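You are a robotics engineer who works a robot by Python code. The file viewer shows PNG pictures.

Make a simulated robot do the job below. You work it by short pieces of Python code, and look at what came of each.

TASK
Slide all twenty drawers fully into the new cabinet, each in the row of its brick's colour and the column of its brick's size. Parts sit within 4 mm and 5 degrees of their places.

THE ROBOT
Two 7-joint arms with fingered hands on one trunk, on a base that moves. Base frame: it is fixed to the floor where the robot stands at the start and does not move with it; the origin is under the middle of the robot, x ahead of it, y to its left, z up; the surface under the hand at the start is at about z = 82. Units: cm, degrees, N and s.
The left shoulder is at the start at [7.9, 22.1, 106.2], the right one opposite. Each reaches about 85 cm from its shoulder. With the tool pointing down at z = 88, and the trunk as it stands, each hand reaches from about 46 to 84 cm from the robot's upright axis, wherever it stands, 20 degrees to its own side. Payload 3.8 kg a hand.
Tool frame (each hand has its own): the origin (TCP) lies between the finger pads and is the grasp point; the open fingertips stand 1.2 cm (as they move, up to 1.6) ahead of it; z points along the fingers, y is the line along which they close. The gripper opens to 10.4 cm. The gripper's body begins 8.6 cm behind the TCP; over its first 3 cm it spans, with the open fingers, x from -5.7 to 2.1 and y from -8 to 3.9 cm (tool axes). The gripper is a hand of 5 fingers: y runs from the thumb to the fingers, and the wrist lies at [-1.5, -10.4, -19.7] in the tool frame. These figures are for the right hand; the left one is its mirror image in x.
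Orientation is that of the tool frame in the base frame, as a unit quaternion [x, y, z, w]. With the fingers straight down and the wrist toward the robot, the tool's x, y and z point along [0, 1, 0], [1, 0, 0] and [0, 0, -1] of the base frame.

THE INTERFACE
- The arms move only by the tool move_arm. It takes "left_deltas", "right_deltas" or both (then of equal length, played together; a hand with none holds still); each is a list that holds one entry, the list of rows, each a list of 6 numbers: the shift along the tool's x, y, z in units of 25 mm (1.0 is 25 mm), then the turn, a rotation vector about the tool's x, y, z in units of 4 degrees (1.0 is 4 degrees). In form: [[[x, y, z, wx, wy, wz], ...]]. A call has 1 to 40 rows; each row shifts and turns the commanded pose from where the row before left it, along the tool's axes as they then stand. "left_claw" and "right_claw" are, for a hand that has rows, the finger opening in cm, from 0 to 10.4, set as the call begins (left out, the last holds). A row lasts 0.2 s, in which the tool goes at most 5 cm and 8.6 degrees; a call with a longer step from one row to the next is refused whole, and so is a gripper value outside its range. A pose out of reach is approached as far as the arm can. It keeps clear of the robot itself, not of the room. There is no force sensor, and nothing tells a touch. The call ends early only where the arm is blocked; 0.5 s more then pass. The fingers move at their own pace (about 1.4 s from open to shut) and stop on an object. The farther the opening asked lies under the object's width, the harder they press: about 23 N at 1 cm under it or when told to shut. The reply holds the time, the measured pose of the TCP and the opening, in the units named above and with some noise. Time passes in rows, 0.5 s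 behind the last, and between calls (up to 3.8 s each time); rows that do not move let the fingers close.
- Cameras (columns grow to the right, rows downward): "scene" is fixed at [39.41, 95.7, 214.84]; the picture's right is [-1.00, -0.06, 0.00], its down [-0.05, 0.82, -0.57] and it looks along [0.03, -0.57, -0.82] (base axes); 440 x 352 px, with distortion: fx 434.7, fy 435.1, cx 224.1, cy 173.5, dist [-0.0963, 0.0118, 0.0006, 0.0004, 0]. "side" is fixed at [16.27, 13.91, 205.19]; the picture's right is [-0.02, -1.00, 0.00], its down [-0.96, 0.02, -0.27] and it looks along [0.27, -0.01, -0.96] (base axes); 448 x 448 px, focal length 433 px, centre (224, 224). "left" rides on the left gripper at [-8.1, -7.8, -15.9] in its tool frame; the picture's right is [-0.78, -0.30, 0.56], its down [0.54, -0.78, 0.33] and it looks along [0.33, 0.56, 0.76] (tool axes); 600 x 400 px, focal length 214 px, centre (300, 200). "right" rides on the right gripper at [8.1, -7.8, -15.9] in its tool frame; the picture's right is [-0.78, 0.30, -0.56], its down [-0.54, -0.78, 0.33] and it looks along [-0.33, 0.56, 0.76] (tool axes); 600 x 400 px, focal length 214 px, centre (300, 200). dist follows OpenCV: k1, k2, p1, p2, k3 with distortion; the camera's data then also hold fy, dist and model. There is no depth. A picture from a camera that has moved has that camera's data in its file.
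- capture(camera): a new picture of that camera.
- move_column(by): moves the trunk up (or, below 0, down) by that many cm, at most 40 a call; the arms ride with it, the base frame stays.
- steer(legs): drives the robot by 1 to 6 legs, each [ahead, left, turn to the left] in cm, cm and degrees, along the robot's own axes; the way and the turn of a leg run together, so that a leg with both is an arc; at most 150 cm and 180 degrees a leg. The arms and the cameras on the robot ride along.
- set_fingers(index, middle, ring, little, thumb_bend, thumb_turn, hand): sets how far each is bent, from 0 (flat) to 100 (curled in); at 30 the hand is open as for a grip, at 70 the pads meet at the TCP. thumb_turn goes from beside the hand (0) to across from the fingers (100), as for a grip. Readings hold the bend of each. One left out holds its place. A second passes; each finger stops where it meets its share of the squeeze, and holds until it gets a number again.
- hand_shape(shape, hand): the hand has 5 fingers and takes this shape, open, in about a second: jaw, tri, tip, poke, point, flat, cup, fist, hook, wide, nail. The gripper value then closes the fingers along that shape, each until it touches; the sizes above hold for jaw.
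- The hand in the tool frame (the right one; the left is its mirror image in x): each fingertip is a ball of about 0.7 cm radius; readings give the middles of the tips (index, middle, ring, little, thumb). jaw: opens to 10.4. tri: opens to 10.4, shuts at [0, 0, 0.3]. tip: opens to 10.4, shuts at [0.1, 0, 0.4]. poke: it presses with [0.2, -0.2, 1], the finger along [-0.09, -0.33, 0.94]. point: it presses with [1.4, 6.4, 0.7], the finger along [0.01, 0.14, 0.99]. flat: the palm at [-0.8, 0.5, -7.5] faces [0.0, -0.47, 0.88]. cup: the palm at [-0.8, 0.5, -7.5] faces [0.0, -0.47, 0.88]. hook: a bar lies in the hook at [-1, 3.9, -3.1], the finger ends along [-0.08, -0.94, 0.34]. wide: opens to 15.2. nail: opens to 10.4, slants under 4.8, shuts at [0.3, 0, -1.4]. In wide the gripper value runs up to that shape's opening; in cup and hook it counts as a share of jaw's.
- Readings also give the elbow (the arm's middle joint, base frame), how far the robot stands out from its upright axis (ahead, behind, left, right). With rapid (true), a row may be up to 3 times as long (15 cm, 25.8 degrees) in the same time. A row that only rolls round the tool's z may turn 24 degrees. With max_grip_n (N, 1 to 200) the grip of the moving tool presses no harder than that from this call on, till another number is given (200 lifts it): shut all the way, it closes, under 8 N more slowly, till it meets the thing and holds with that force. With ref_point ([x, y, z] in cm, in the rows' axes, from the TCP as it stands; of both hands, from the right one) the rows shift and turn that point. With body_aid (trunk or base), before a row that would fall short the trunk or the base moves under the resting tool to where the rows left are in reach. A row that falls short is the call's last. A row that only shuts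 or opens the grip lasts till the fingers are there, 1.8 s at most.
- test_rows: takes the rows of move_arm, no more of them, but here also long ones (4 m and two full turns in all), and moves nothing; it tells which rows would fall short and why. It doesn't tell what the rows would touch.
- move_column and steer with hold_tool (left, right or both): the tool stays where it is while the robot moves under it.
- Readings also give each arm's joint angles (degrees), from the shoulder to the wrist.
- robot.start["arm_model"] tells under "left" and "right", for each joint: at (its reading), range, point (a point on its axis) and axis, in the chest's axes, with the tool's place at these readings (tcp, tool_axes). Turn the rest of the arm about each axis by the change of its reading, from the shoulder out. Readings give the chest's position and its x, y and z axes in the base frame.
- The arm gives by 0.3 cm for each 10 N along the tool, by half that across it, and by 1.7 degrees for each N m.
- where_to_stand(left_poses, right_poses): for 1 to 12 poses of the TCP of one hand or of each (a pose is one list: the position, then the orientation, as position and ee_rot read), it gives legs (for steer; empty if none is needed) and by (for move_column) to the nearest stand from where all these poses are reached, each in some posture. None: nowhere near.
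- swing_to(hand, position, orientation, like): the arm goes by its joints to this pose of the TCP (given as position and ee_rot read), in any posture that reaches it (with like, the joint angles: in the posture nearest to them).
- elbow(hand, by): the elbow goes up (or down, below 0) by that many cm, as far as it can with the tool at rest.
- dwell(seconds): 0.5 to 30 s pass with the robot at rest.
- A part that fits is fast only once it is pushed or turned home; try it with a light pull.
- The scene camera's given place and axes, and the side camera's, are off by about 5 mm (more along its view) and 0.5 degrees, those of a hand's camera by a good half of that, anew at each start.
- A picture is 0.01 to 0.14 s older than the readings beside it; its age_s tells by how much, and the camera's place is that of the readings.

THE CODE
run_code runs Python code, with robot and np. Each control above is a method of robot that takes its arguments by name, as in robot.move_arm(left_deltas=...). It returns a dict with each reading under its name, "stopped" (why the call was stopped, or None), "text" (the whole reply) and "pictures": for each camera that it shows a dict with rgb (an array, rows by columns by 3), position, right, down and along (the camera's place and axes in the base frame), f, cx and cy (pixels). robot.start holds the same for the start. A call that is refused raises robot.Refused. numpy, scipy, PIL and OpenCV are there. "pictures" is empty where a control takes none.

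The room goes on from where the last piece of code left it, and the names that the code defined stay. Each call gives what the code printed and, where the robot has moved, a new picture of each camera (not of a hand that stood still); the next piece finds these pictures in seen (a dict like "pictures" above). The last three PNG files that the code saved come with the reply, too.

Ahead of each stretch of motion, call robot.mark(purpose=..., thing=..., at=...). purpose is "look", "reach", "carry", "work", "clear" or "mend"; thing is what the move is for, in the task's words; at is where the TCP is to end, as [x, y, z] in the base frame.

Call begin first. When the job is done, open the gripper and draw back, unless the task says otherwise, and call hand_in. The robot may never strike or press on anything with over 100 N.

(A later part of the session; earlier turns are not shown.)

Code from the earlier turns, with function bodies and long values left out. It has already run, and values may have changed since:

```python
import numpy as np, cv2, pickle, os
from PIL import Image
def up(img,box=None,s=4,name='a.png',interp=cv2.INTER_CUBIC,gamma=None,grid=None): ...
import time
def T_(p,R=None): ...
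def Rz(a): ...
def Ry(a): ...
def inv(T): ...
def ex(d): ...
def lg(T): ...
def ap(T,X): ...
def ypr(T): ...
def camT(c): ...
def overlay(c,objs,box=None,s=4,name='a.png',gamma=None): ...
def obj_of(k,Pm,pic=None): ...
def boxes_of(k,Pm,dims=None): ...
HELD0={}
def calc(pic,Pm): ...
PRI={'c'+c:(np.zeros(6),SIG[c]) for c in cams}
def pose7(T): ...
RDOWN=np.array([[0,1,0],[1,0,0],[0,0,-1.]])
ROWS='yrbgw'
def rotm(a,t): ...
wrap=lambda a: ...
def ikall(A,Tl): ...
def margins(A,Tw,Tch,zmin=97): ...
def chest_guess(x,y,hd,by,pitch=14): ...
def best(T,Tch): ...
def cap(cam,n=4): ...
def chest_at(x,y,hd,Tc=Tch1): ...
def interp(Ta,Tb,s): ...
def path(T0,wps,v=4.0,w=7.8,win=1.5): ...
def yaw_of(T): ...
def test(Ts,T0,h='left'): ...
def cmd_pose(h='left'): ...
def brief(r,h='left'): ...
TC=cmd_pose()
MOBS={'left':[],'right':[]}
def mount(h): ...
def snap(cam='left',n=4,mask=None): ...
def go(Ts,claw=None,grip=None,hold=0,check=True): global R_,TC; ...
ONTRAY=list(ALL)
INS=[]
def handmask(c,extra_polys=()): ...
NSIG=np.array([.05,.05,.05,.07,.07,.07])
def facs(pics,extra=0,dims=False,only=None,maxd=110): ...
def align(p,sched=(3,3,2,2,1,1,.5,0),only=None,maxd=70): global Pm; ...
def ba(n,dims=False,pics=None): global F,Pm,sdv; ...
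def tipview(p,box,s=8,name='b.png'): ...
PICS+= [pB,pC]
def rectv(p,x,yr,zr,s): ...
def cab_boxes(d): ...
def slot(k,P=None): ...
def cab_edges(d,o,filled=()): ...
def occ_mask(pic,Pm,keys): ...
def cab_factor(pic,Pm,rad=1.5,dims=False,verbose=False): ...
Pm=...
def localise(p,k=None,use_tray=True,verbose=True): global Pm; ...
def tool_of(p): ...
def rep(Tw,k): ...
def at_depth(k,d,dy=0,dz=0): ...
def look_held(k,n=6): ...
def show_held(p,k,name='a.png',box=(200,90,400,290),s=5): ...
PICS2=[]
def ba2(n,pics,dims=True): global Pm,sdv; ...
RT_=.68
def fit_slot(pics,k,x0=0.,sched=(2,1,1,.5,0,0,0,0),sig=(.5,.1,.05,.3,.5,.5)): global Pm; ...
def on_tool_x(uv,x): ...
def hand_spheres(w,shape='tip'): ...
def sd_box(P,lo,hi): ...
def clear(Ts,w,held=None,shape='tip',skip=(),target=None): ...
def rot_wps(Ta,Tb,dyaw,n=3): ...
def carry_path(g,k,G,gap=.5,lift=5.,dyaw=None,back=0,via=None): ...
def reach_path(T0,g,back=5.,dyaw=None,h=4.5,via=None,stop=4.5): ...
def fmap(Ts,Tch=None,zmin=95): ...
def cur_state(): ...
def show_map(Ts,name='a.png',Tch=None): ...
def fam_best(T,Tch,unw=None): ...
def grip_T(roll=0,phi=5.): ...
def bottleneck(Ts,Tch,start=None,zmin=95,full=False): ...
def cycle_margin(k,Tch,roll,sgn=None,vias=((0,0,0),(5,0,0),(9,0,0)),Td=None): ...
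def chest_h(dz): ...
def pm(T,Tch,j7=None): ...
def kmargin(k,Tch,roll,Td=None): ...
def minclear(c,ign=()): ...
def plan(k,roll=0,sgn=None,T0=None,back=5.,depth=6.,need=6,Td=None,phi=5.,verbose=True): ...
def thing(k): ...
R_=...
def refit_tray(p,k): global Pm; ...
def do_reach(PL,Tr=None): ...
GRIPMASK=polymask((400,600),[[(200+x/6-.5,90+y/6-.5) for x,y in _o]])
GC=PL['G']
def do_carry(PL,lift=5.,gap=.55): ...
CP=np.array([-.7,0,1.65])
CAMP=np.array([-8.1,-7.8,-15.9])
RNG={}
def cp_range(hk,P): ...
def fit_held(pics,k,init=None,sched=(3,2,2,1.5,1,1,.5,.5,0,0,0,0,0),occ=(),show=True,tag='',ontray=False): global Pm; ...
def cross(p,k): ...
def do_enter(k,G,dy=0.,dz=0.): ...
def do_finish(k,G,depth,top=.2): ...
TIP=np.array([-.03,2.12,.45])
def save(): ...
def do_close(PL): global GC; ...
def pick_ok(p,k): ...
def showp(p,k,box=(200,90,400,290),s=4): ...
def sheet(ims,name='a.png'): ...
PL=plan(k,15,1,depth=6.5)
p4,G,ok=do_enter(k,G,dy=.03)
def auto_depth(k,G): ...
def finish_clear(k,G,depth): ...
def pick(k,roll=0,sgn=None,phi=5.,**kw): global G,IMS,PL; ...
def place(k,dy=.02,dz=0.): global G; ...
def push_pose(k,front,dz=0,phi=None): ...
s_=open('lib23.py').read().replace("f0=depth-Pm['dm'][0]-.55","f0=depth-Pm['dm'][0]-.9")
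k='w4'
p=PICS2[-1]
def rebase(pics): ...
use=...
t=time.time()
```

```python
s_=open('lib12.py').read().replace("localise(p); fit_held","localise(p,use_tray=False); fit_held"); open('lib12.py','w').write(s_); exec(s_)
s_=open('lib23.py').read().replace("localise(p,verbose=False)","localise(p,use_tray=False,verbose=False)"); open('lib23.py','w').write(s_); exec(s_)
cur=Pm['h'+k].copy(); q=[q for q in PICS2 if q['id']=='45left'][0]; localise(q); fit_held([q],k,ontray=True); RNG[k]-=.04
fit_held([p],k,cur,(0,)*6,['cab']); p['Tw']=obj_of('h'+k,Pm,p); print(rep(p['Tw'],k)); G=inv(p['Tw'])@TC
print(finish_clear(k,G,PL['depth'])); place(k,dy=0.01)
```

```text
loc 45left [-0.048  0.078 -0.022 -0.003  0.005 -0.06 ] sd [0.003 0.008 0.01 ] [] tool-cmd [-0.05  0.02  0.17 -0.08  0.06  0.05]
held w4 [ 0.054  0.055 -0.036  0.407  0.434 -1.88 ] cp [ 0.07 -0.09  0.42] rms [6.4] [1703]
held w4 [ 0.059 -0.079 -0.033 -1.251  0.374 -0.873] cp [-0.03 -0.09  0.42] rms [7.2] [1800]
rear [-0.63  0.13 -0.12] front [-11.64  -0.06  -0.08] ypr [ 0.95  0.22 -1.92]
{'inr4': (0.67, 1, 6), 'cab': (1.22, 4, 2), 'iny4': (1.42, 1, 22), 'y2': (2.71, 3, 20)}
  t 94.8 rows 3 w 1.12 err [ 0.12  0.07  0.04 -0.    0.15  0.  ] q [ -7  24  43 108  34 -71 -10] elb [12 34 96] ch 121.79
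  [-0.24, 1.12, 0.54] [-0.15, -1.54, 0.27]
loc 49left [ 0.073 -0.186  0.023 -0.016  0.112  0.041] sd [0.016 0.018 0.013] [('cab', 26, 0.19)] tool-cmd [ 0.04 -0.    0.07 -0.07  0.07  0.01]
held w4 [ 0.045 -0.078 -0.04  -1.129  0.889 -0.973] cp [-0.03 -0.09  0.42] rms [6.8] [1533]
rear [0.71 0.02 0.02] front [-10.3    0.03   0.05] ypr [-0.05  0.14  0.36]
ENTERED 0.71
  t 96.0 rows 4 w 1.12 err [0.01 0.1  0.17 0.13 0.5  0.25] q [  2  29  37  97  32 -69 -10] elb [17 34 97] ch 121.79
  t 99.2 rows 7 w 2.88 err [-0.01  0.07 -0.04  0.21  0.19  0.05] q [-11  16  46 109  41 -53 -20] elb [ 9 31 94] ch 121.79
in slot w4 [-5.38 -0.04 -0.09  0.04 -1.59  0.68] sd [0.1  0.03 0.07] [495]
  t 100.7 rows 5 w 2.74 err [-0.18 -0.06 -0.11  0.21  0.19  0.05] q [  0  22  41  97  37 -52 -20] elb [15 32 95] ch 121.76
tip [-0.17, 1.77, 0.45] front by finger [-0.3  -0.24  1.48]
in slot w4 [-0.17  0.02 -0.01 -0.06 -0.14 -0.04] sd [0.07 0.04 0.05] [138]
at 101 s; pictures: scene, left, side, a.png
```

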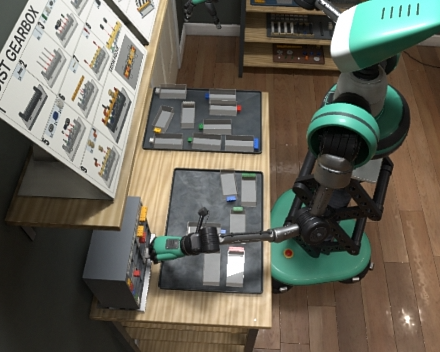

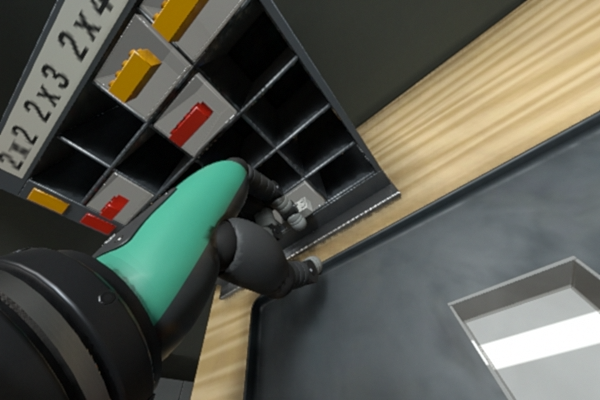

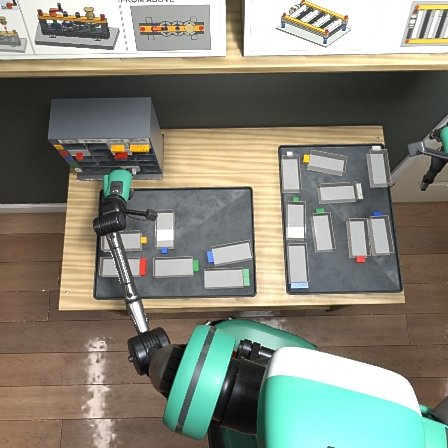

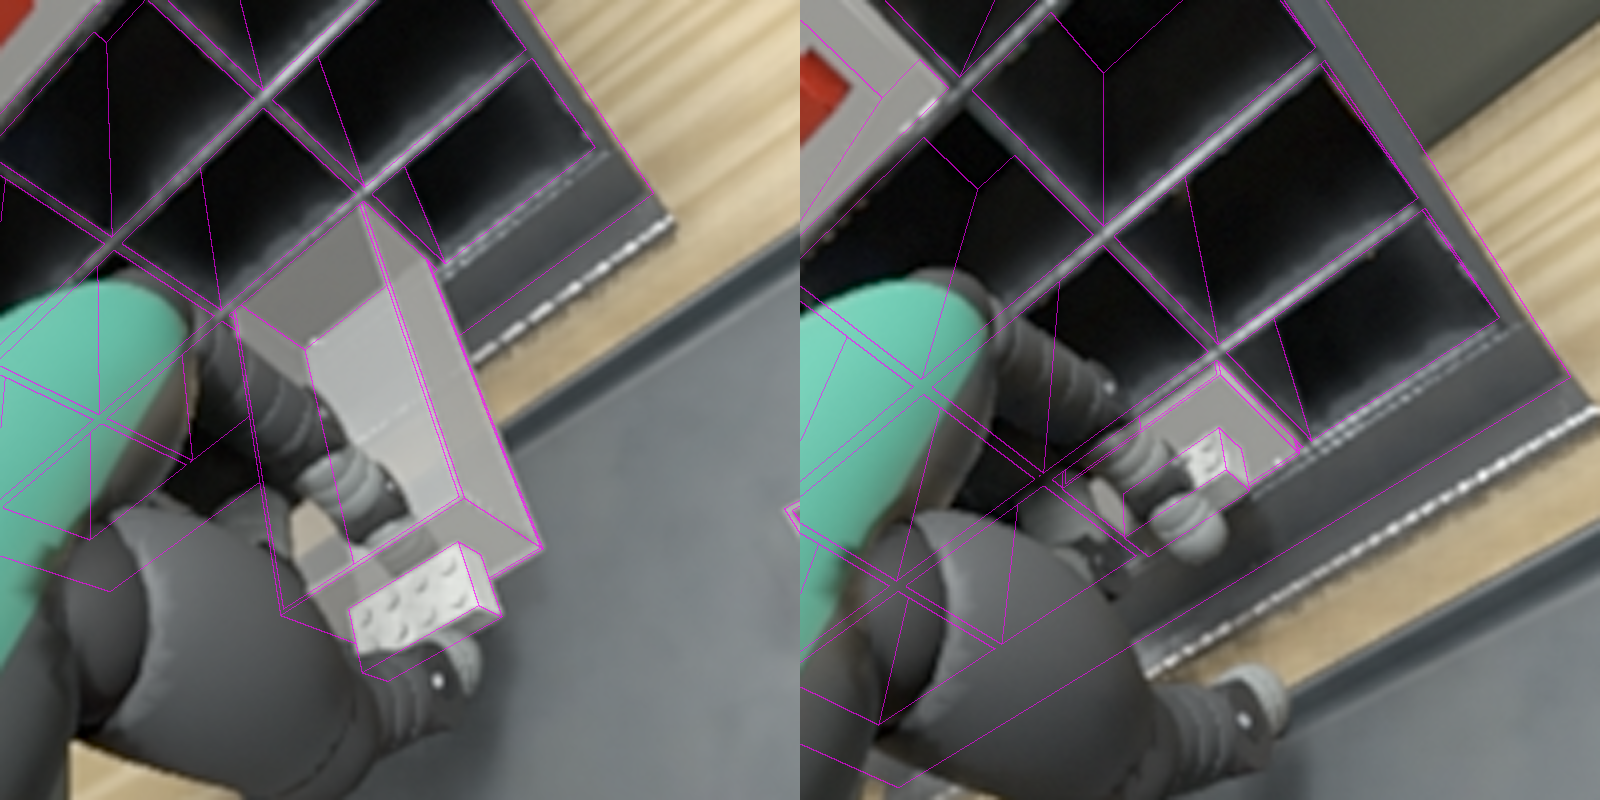

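```python
p=PICS2[-1]; print(p['id'],Pm['n'+p['id']],lg(inv(TC)@tool_of(p)))
for j in INS: fit_slot([p],j,0)
ps=[snap('side',3),snap('scene',3)]
for j in INS: fit_slot(ps,j,0)
overlay(calc(p,Pm),[(obj_of('cab',Pm),cab_boxes(Pm['cdim']))]+[(slot(j),boxes_of(j,Pm)) for j in INS],(60,0,400,260),5,'a.png',gamma=.7);
```

```text
51left [ 0.067 -0.145  0.046  0.008  0.019 -0.027] [-0.101 -0.132 -0.002  0.121  0.15  -0.014]
in slot r2 [-0.14 -0.08 -0.05  0.24 -0.58 -0.09] sd [0.07 0.08 0.01] [608]
in slot y6 [-0.24  0.05 -0.08 -0.04  0.11 -0.04] sd [0.09 0.03 0.02] [915]
in slot y4 [-0.27  0.06 -0.07 -0.23 -0.93 -0.27] sd [0.04 0.02 0.01] [1735]
in slot r4 [-0.07  0.08 -0.03  0.11 -1.57 -0.55] sd [0.04 0.02 0.  ] [1273]
in slot w4 [-0.17  0.02 -0.01 -0.06 -0.14 -0.04] sd [0.07 0.04 0.05] [138]
in slot r2 [-0.14 -0.12  0.    0.05  0.    0.09] sd [0.04 0.04 0.05] [185, 125]
in slot y6 [-0.1  -0.    0.02 -0.01 -0.01  0.08] sd [0.04 0.05 0.05] [241, 187]
in slot y4 [-0.07  0.03  0.01 -0.01 -0.    0.23] sd [0.04 0.04 0.04] [219, 144]
in slot r4 [-0.16  0.02  0.    0.    0.02 -0.02] sd [0.05 0.04 0.05] [211, 148]
in slot w4 [ 0.   -0.01 -0.    0.01  0.02 -0.07] sd [0.15 0.09 0.05] [180, 111]
at 101 s; pictures: a.png
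```

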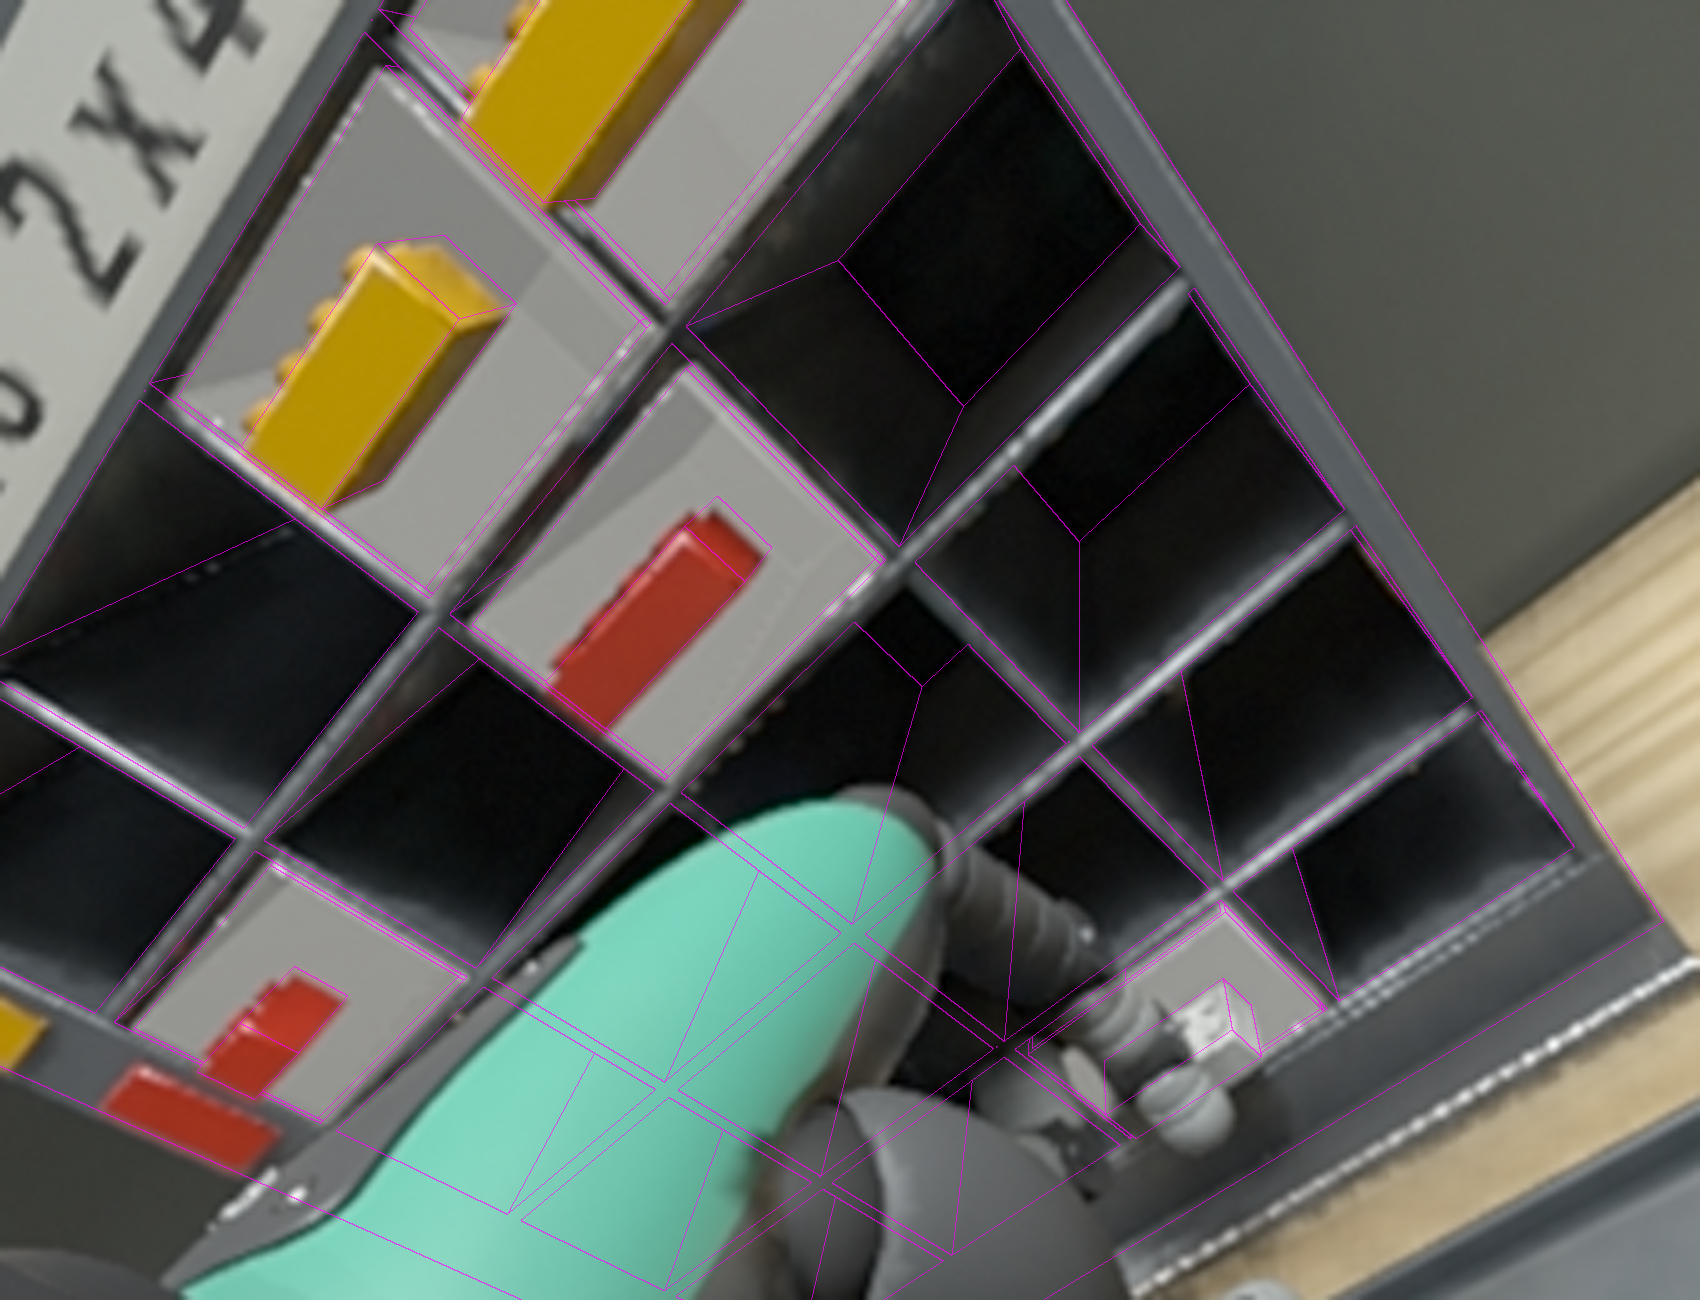

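```python
s_=open('lib23.py').read().replace("push_pose(k,f0,-.05)","push_pose(k,f0,-.0)"); open('lib23.py','w').write(s_); exec(s_)
k='b6'; pick(k,-12)
```

```text
depth 5.5 {'iny6': (0.57, 1, 4), 'cab': (1.22, 4, 2), 'iny4': (1.22, 4, 9), 'inr4': (1.23, 4, 10)}
b6 roll -12 reach (9, 0, 0) 20 6 {'b2': (0.89, 3, 16), 'b4': (1.55, 9, 16), 'inw4': (3.9, 0, 0), 'y2': (4.3, 0, 20)} 
   carry (9, 0, 0) 18 18 {'cab': (1.75, 11, 74), 'g2': (1.82, 0, 70), 'b4': (3.18, 3, 32), 'inr4': (5.74, 12, 75)} 
   at grip {'g3': (6.42, 1, 4), 'g2': (9.45, 1, 3), 'g6': (10.71, 1, 11), 'b4': (10.92, 1, 11)}
  t 105.1 rows 20 w 3.06 err [-0.24 -0.08 -0.18 -0.03 -0.08  0.13] q [  -1    1  -52  119  -48 -103   50] elb [ 9 18 92] ch 121.76
loc 54left [-0.042 -0.011  0.052 -0.044  0.002  0.065] sd [0.014 0.022 0.018] [('cab', 20, 0.32)] tool-cmd [-0.31 -0.16 -0.25 -0.05 -0.04  0.14]
refit [0.01 0.03 0.07] index [ 1.42 -0.44  1.98] thumb [-3.05 -0.35  1.74]
  t 107.2 rows 1 w 1.26 err [-0.11 -0.23 -0.27  0.13 -0.09  0.23] q [  -1    1  -52  119  -48 -103   50] elb [ 9 18 92] ch 121.75
  [-0.15, 0.59, 0.37] [0.06, -2.21, 0.32]
held b6 [-0.231  0.293 -0.143 -0.602 -0.099 -3.24 ] cp [ 0.31 -0.4   0.58] rms [8.3] [1573]
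carry (9, 0, 0) {'g2': (1.79, 0, 72), 'cab': (1.88, 10, 74), 'b4': (3.04, 3, 32), 'iny6': (6.12, 11, 75)}
  t 111.1 rows 17 w 1.24 err [ 0.05  0.11 -0.02 -0.04 -0.07 -0.  ] q [ -2  27  32 124  16 -87   2] elb [15 34 96] ch 121.71
  [-0.14, 0.87, 0.45] [0.06, -2.09, 0.21]
loc 56left [-0.129  0.038  0.133  0.011 -0.063  0.039] sd [0.02  0.037 0.016] [('cab', 13, 0.05)] tool-cmd [-0.    0.11  0.01  0.02 -0.05  0.02]
held b6 [-0.434  0.171 -0.256 -3.265  1.426 -1.514] cp [ 0.23 -0.57  0.65] rms [6.7] [1800]
rear [-0.61  0.27 -0.41] front [-11.61  -0.05  -0.12] ypr [ 1.68  1.5  -2.73]
at 111 s; pictures: scene, left, side, a.png
```

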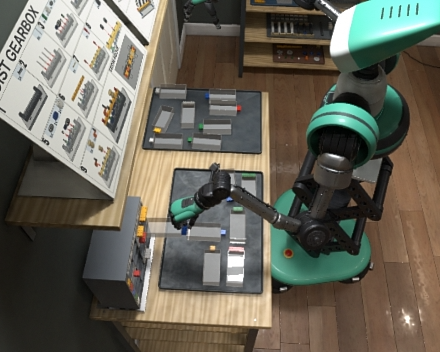

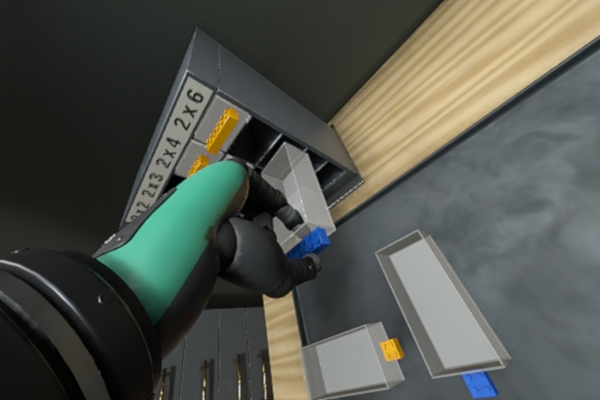

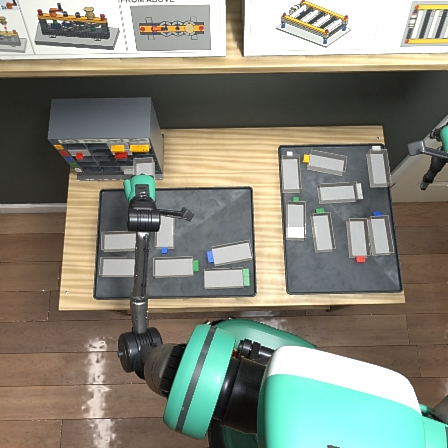

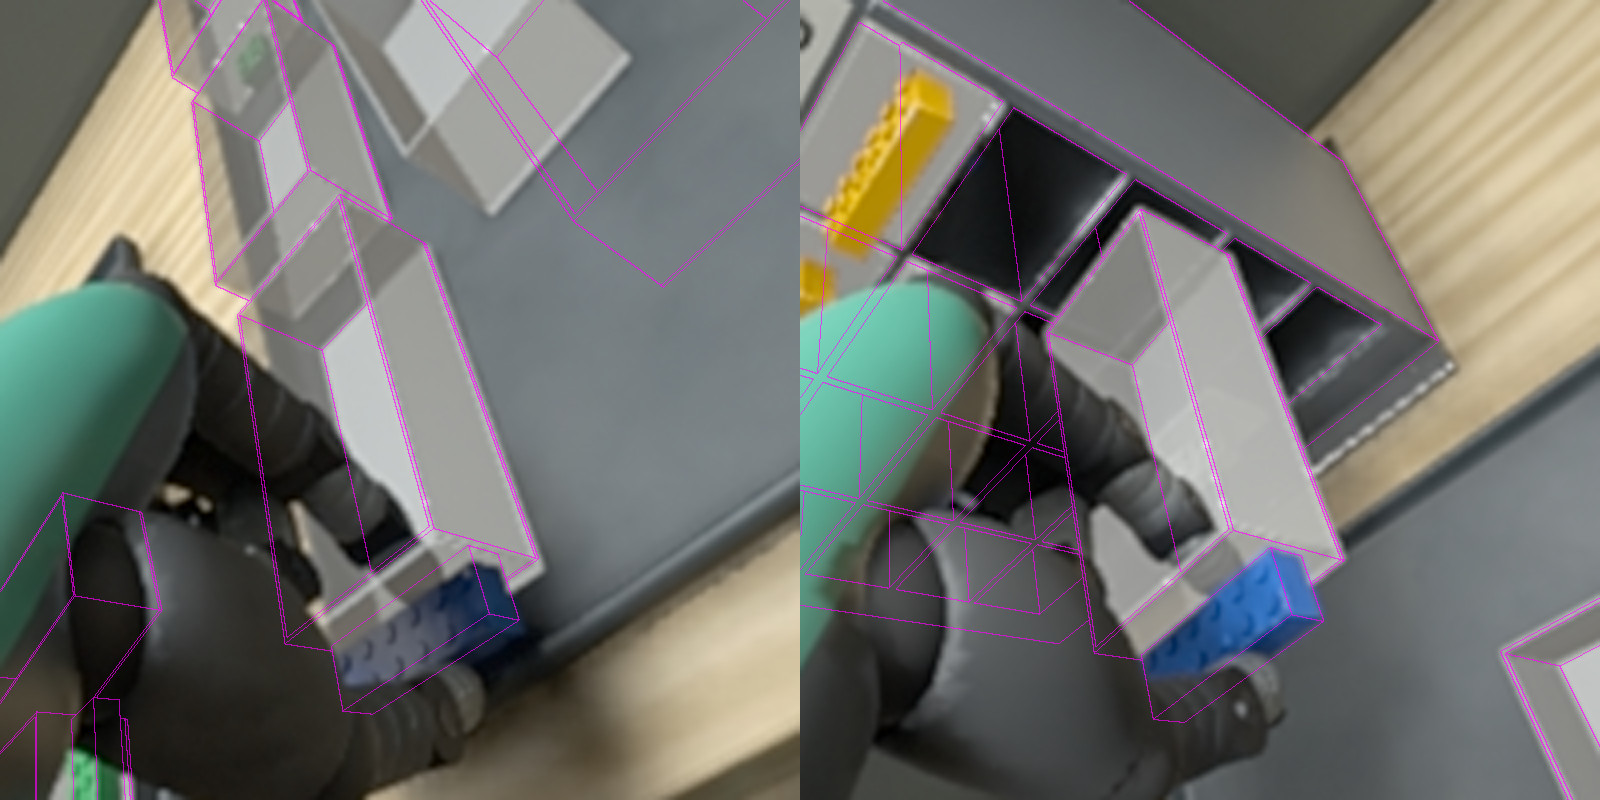

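```python
p=PICS2[-1]; cross(p,k); print(finish_clear(k,G,PL['depth']), auto_depth(k,G))
place(k,dy=0.01)
```

```text
fixed cams: rear [-0.66  0.28 -0.39] front [-11.66  -0.06  -0.15] ypr [ 1.73  1.21 -4.07]
{'iny6': (0.36, 1, 4), 'cab': (1.22, 4, 2), 'iny4': (1.22, 4, 9), 'inr4': (1.23, 4, 10)} 5.3
  t 112.2 rows 3 w 1.22 err [-0.06 -0.16  0.07  0.19  0.06  0.09] q [ -2  28  30 123  15 -85   1] elb [15 34 96] ch 121.58
  [-0.16, 0.55, 0.31] [0.08, -2.46, 0.39]
loc 59left [-0.018  0.012  0.055  0.071  0.037  0.02 ] sd [0.021 0.036 0.016] [('cab', 11, 0.07)] tool-cmd [-0.11 -0.12  0.02  0.09 -0.05  0.08]
held b6 [-0.526  0.216 -0.269 -3.046  1.82  -2.591] cp [ 0.28 -0.65  0.66] rms [9.5] [1615]
rear [ 0.34 -0.26 -0.17] front [-10.66  -0.05  -0.07] ypr [-1.09  0.52  0.23]
NOT SURE 0.34
at 112 s; pictures: scene, left, side, a.png
```

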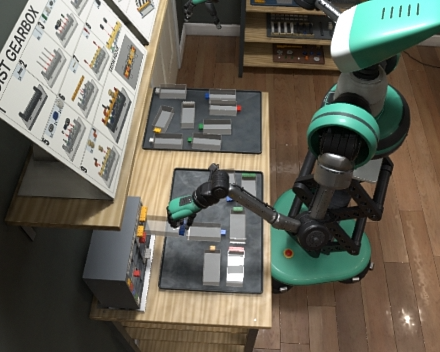

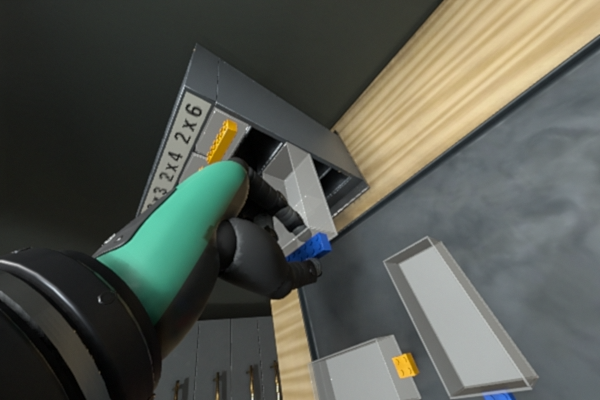

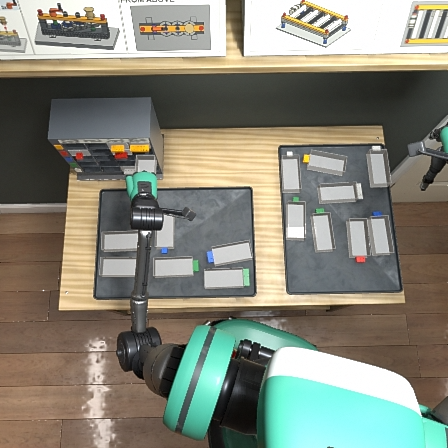

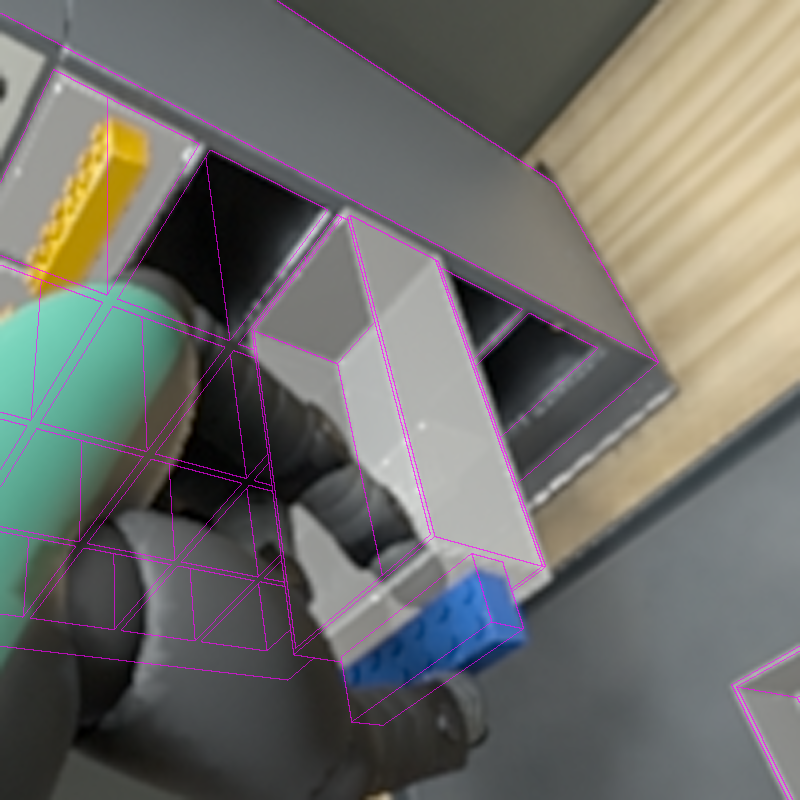

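```python
lib26=r'''
CPREF={}
def midy(p): return (p['tips'][0,1]+p['tips'][4,1])/2
def look_held(k,n=6,sched=None):
    p=snap('left',n,GRIPMASK); hk='h'+k; p['occ']=[hk]; cp0,m0,ml=CPREF[k]; m=midy(p)
    RNG[k]=np.linalg.norm(cp0+[0,m-m0,0]-CAMP)-.04; init=Pm[hk]+[m-ml,0,0,0,0,0]; CPREF[k]=(cp0,m0,m)
    localise(p,use_tray=False); fit_held([p],k,init,sched or (2,1.5,1,1,.5,0,0,0,0,0,0),occ=['cab']); Tw=obj_of(hk,Pm,p); print(rep(Tw,k)); p['Tw']=Tw; PICS2.append(p)
    return p,inv(Tw)@TC
def corner(k,xc,yc,th,dz=0.):
    L,W,H=Pm['dm'][:3]; return slot(k)@T_([xc,yc,(Pm['cdim'][1]-.3-H)/2+dz],Rz(th))@T_([-L,-W/2,0])
def pre_pose(k,gap=.5): return corner(k,-gap,2.33,-7)
def do_enter(k,G,dy=0.,dz=0.):
    Ts=[corner(k,x,y+dy,th,dz)@G for x,y,th in((-.1,2.33,-7),(.42,2.36,-7),(.52,2.85,-7),(1.08,2.8,-5))]
    r=go(Ts,check=False); print(' ',r['left_fingertips'][0],r['left_fingertips'][4]); p,G2=look_held(k)
    L,W,H=Pm['dm'][:3]; c=ap(inv(slot(k))@p['Tw'],[[L,W/2,1.65],[L,-W/2,1.65]]); e=lg(inv(TC)@tool_of(p))
    ok=c[1,0]>.4 and e[1]>-.2; print('ENTERED' if ok else 'NOT SURE',np.round(c,2).tolist()); return p,G2,ok
def do_close(PL):
    global GC
    k=PL['k']; GC=PL['G']; r=go([TC],claw=0,grip=10,check=False); print(' ',r['left_fingertips'][0],r['left_fingertips'][4])
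    ONTRAY.remove(k); p=snap('left',5,GRIPMASK); hk='h'+k; p['occ']=[hk]; HELD0[hk]=inv(GC); Pm[hk]=np.zeros(6); localise(p,verbose=False)
    init=lg(GC@inv(tool_of(p))@obj_of(k,Pm)); init[0]=midy(p)+.2
    fit_held([p],k,init,ontray=True); CPREF[k]=(ap(HELD0[hk]@ex(Pm[hk]),CP),midy(p),midy(p)); p['Tw']=obj_of(hk,Pm,p); PICS2.append(p)
    if not 1.1<r['left_width']<1.8 or np.abs(Pm[hk][3:]).max()>3.5: raise RuntimeError('odd grip')
    return p
'''
open('lib26.py','w').write(lib26); exec(lib26)
CPREF[k]=(np.array([.25,-.55,.66]),-.61,-.61)
p,G=look_held(k,sched=(3,2,2,1.5,1,1,.5,0,0,0,0,0)); im1=showp(p,k)
L,W,H=Pm['dm'][:3]; print(ap(inv(slot(k))@p['Tw'],[[L,W/2,1.65],[L,-W/2,1.65]]))
Th=HELD0['h'+k]@ex(Pm['h'+k]); G=inv(Th)
robot.mark(purpose='mend',thing=thing(k),at=pose7(pre_pose(k)@G)[:3])
go(path(TC,[(T_([-.8,0,0])@TC,1.),(pre_pose(k,.55)@G,1.5)],win=1),check=False); print(R_['left_fingertips'])
p,G=look_held(k); sheet([im1,showp(p,k)])
```

```text
loc 60left [-0.016  0.01   0.055  0.072  0.04   0.02 ] sd [0.022 0.037 0.016] [('cab', 10, 0.06)] tool-cmd [-0.1  -0.12  0.02  0.1  -0.04  0.08]
held b6 [-0.83   0.221 -0.244 -3.218  1.011 -3.386] cp [ 0.3  -0.98  0.62] rms [7.3] [1830]
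rear [ 0.01 -0.42 -0.  ] front [-10.99  -0.05  -0.05] ypr [-1.91 -0.26  0.09]
[[ 0.099  2.176  1.794]
 [-0.074 -3.009  1.786]]
  t 114.1 rows 3 w 1.16 err [-0.11  0.01  0.2   0.26  0.04 -0.01] q [ -5  28  34 124  21 -83  -4] elb [14 35 96] ch 121.57
[[-0.23, 0.74, 0.38], [0.93, -0.36, -5.65], [2.56, -0.59, -6.4], [3.63, -0.57, -6.91], [0.03, -2.1, 0.26]]
loc 61left [-0.113  0.094  0.021 -0.063 -0.029  0.029] sd [0.021 0.032 0.016] [('cab', 12, 0.05)] tool-cmd [-0.18 -0.03  0.11  0.3   0.04  0.02]
held b6 [-0.619  0.137 -0.296 -5.007  4.343  0.473] cp [ 0.22 -0.67  0.65] rms [6.6] [1704]
rear [-0.54  0.33 -0.89] front [-11.52   0.91  -0.21] ypr [-3.05  3.53 -1.77]
at 114 s; pictures: scene, left, side, a.png
```

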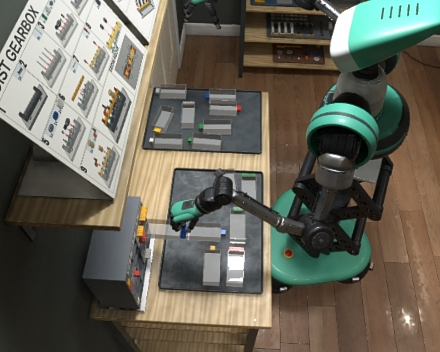

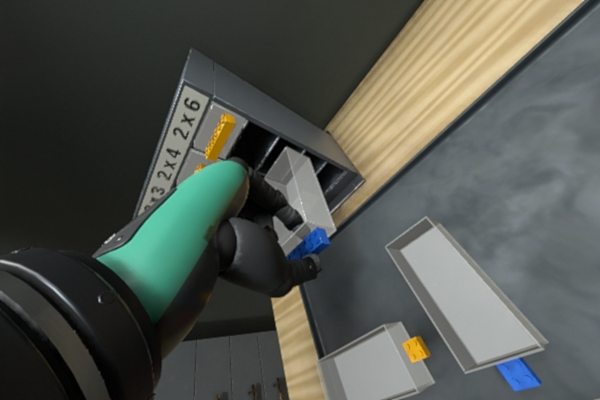

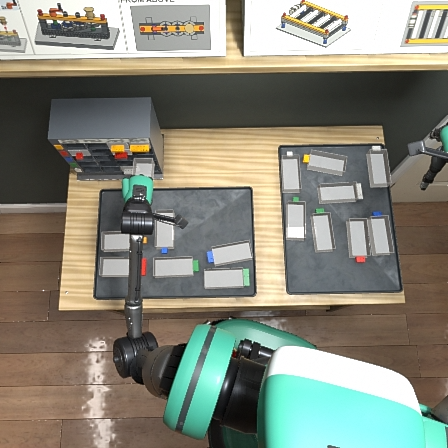

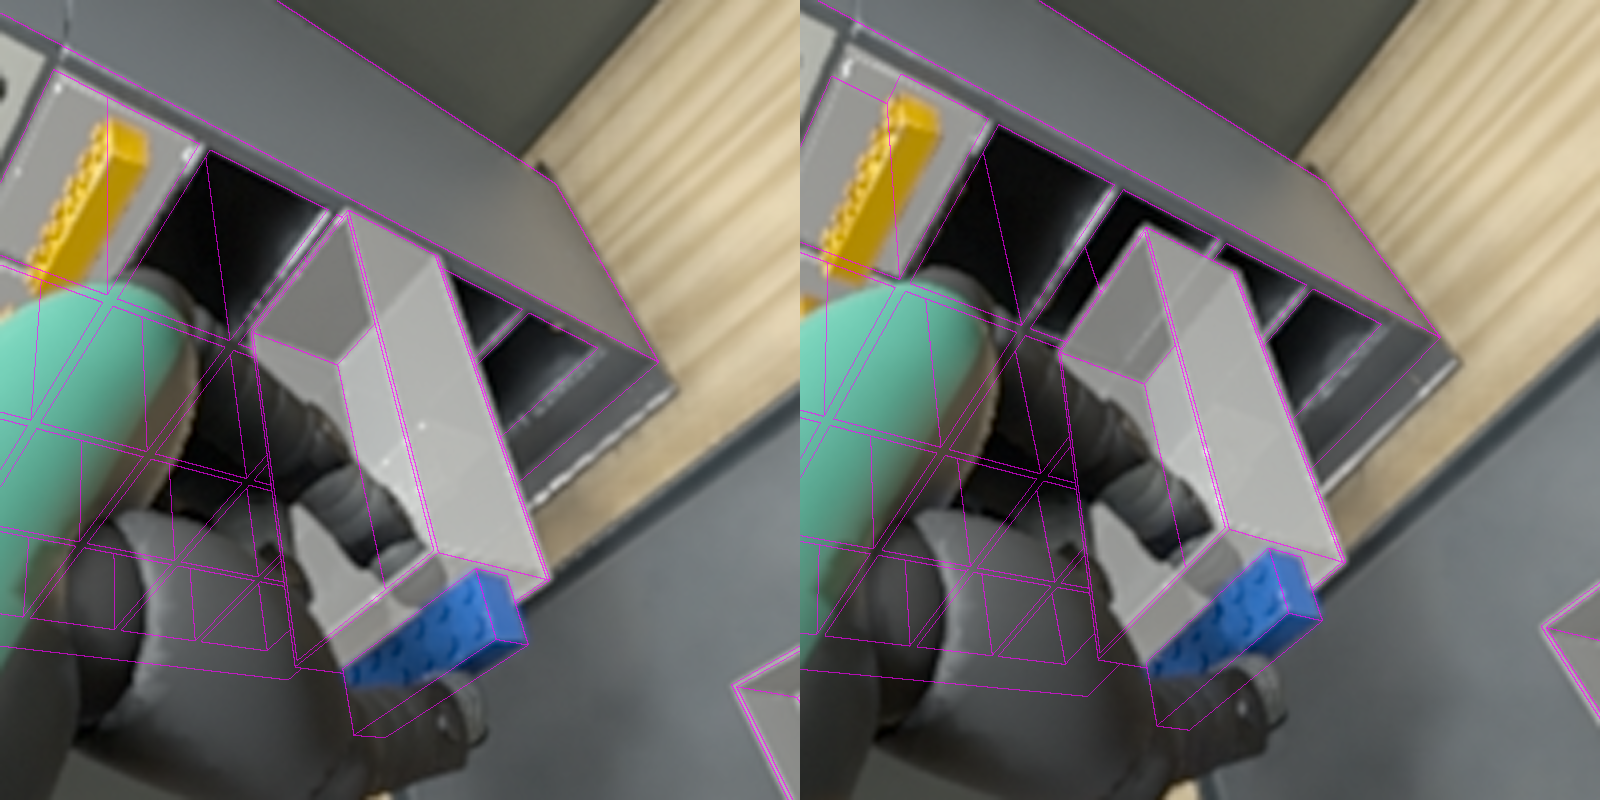

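```python
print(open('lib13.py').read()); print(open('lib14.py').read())
print({k:np.round(Pm[k],2).tolist() for k in ONTRAY}); print(Pm['dm'],Pm['cdim'],Pm['cab'])
brief(R_)
ps=snap('side',4); pc=snap('scene',4); pl=snap('left',4)
Image.fromarray(up(ps['c']['rgb'],None,2,None)).save('a.png'); Image.fromarray(up(pc['c']['rgb'],None,2,None)).save('b.png'); Image.fromarray(up(pl['c']['rgb'],None,2,None,gamma=.7)).save('c.png')
```

```text
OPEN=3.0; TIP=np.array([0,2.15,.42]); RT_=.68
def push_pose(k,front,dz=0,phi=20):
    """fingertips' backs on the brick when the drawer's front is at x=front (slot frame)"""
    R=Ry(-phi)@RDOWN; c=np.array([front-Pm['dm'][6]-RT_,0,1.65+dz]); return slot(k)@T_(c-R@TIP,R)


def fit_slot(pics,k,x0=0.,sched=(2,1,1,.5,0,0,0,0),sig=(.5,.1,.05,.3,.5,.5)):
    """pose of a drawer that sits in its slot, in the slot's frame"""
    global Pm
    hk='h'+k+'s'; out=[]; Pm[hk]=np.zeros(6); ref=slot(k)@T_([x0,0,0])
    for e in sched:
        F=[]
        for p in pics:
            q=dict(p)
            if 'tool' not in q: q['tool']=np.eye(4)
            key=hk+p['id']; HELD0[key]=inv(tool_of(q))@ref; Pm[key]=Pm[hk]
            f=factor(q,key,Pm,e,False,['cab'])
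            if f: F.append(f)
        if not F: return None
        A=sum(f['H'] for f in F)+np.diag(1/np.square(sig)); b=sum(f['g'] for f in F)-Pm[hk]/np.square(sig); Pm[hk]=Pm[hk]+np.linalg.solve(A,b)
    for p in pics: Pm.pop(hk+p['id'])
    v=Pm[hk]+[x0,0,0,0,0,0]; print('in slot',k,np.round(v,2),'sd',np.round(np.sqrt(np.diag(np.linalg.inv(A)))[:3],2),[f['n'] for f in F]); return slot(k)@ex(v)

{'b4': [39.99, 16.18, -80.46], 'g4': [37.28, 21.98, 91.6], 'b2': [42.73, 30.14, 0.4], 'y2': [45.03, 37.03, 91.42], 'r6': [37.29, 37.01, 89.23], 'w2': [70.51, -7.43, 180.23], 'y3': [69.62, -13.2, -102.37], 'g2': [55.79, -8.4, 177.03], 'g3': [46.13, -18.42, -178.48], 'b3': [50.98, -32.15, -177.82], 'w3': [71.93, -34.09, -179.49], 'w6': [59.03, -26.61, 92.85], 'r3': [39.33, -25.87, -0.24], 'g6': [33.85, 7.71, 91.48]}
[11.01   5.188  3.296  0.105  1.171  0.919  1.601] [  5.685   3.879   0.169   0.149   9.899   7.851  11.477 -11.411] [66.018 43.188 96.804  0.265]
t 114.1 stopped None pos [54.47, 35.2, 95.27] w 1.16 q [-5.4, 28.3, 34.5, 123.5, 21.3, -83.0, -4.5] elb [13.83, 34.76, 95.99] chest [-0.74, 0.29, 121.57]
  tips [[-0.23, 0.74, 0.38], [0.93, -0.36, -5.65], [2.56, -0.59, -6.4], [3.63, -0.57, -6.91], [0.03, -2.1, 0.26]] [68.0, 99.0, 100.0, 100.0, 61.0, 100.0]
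at 114 s; pictures: a.png, b.png, c.png
```

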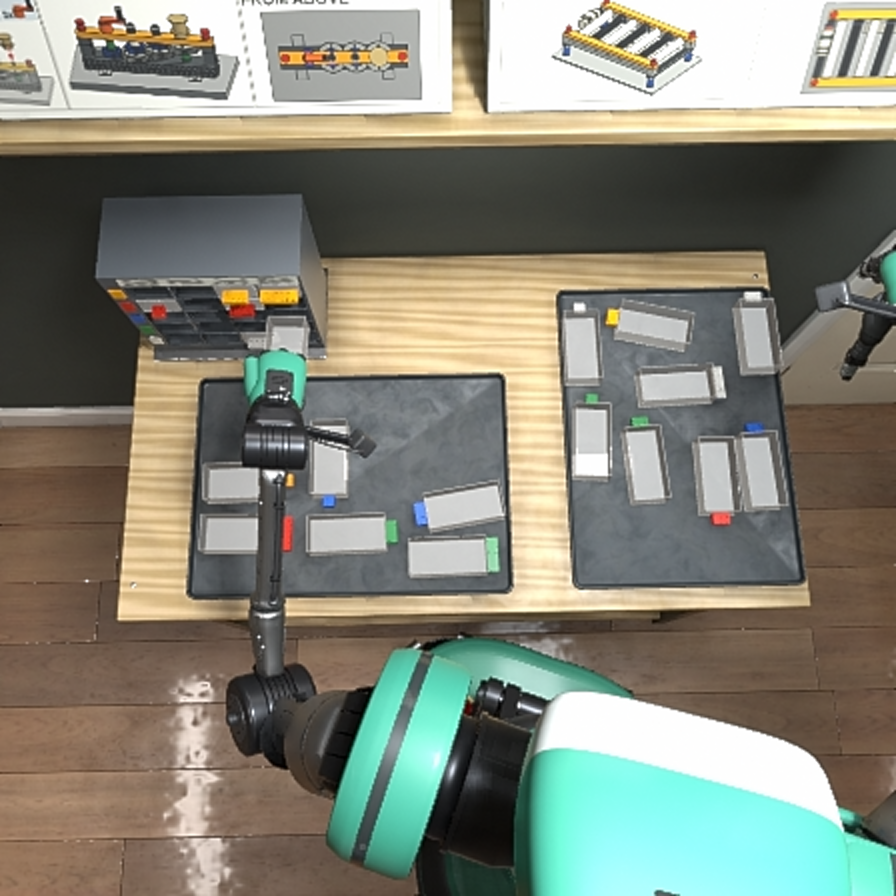

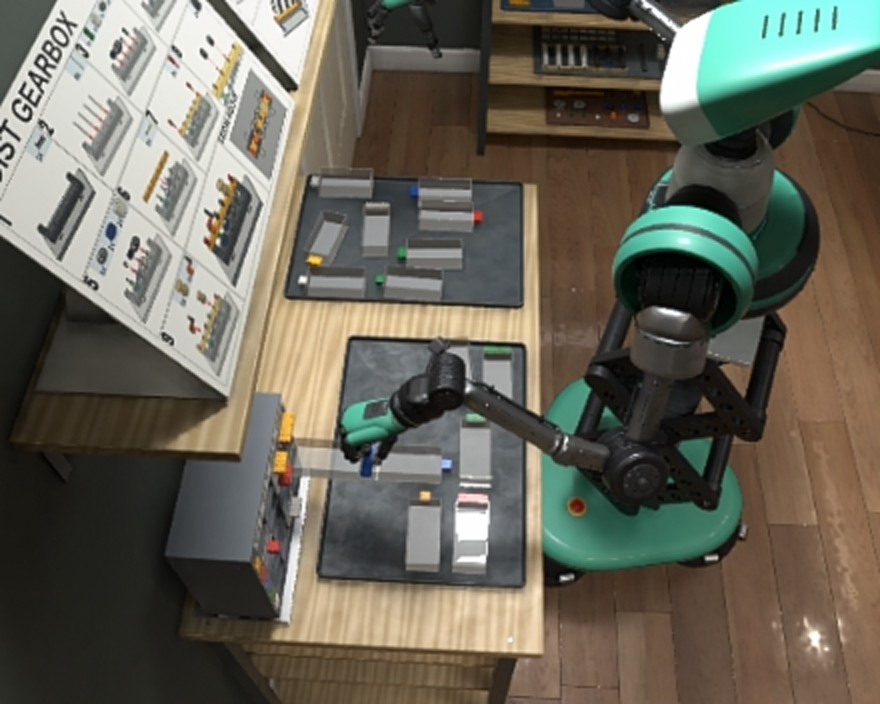

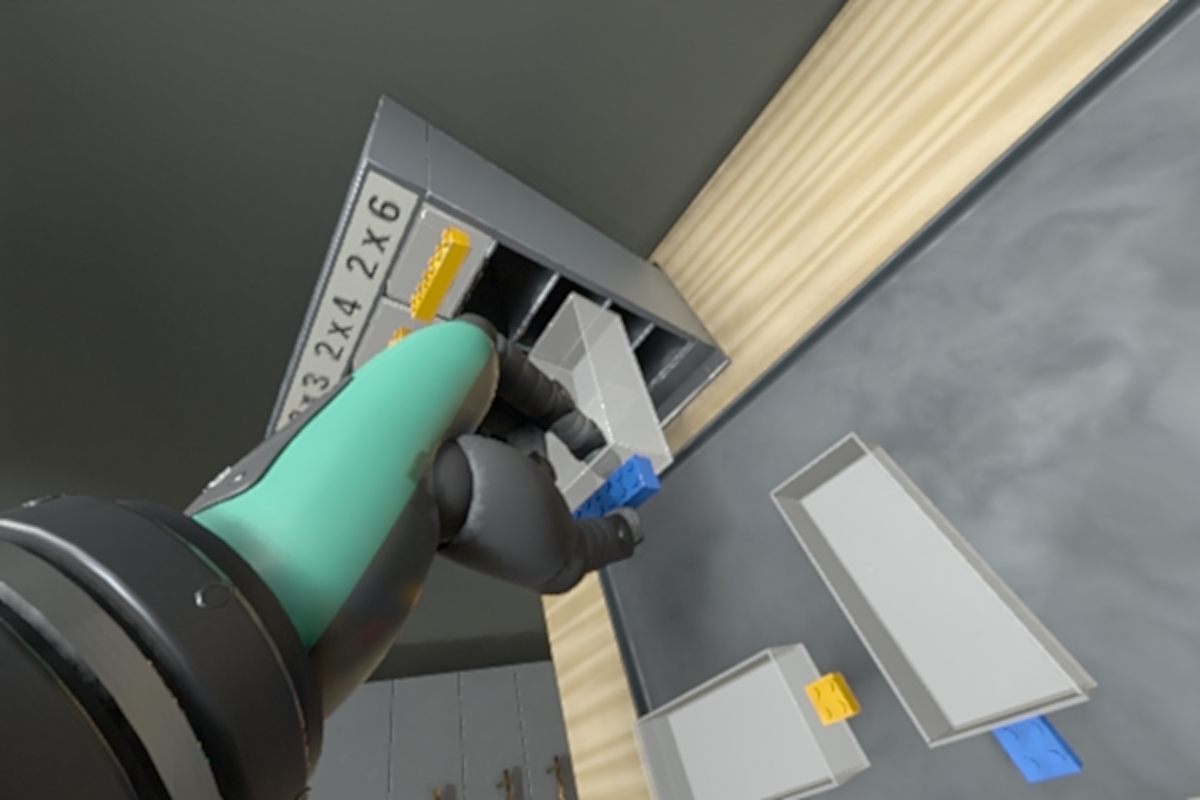

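```python
k='b6'
PL['depth']=auto_depth(k,G); print(PL['depth'])
Tp=pre_pose(k)@G
print(np.round(lg(inv(TC)@Tp),2))
Ts=path(TC,[(Tp,1.5)],win=1.2); print(len(Ts),clear([TC]+Ts,1.5,inv(G)))
robot.mark(purpose='mend',thing=thing(k),at=pose7(Tp)[:3])
r=go(Ts); print(r['left_fingertips'][0],r['left_fingertips'][4])
p,G=look_held(k)
L,W,H=Pm['dm'][:3]
print(np.round(ap(inv(slot(k))@p['Tw'],[[L,W/2,0],[L,-W/2,0],[L,W/2,H],[L,-W/2,H]]),2))
sheet([showp(p,k,s=5)])
```

```text
5.4
[ 0.2  -0.29 -0.18 -4.5   1.35  3.08]
2 {'cab': (0.31, 0, 75), 'inr4': (2.3, 2, 69), 'inw4': (4.99, 0, 74), 'iny6': (5.49, 2, 73)}
  t 115.0 rows 2 w 1.27 err [-0.07  0.08  0.03 -0.15  0.08  0.19] q [ -9  26  37 126  24 -77  -9] elb [12 35 96] ch 121.57
[-0.18, 0.89, 0.39] [0.03, -2.1, 0.26]
loc 65left [-0.093  0.052  0.019 -0.012  0.027  0.1  ] sd [0.022 0.037 0.018] [('cab', 9, 0.04)] tool-cmd [-0.07  0.04  0.03 -0.12  0.07  0.14]
held b6 [-0.614  0.172 -0.292 -4.763  5.361 -0.331] cp [ 0.26 -0.64  0.65] rms [7.0] [1769]
rear [-0.73 -0.34 -0.01] front [-11.64   1.18   0.13] ypr [-7.97  0.68  0.33]
[[-0.39  2.24  0.15]
 [-1.11 -2.9   0.12]
 [-0.36  2.21  3.45]
 [-1.08 -2.92  3.42]]
at 115 s; pictures: scene, left, side, a.png
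```

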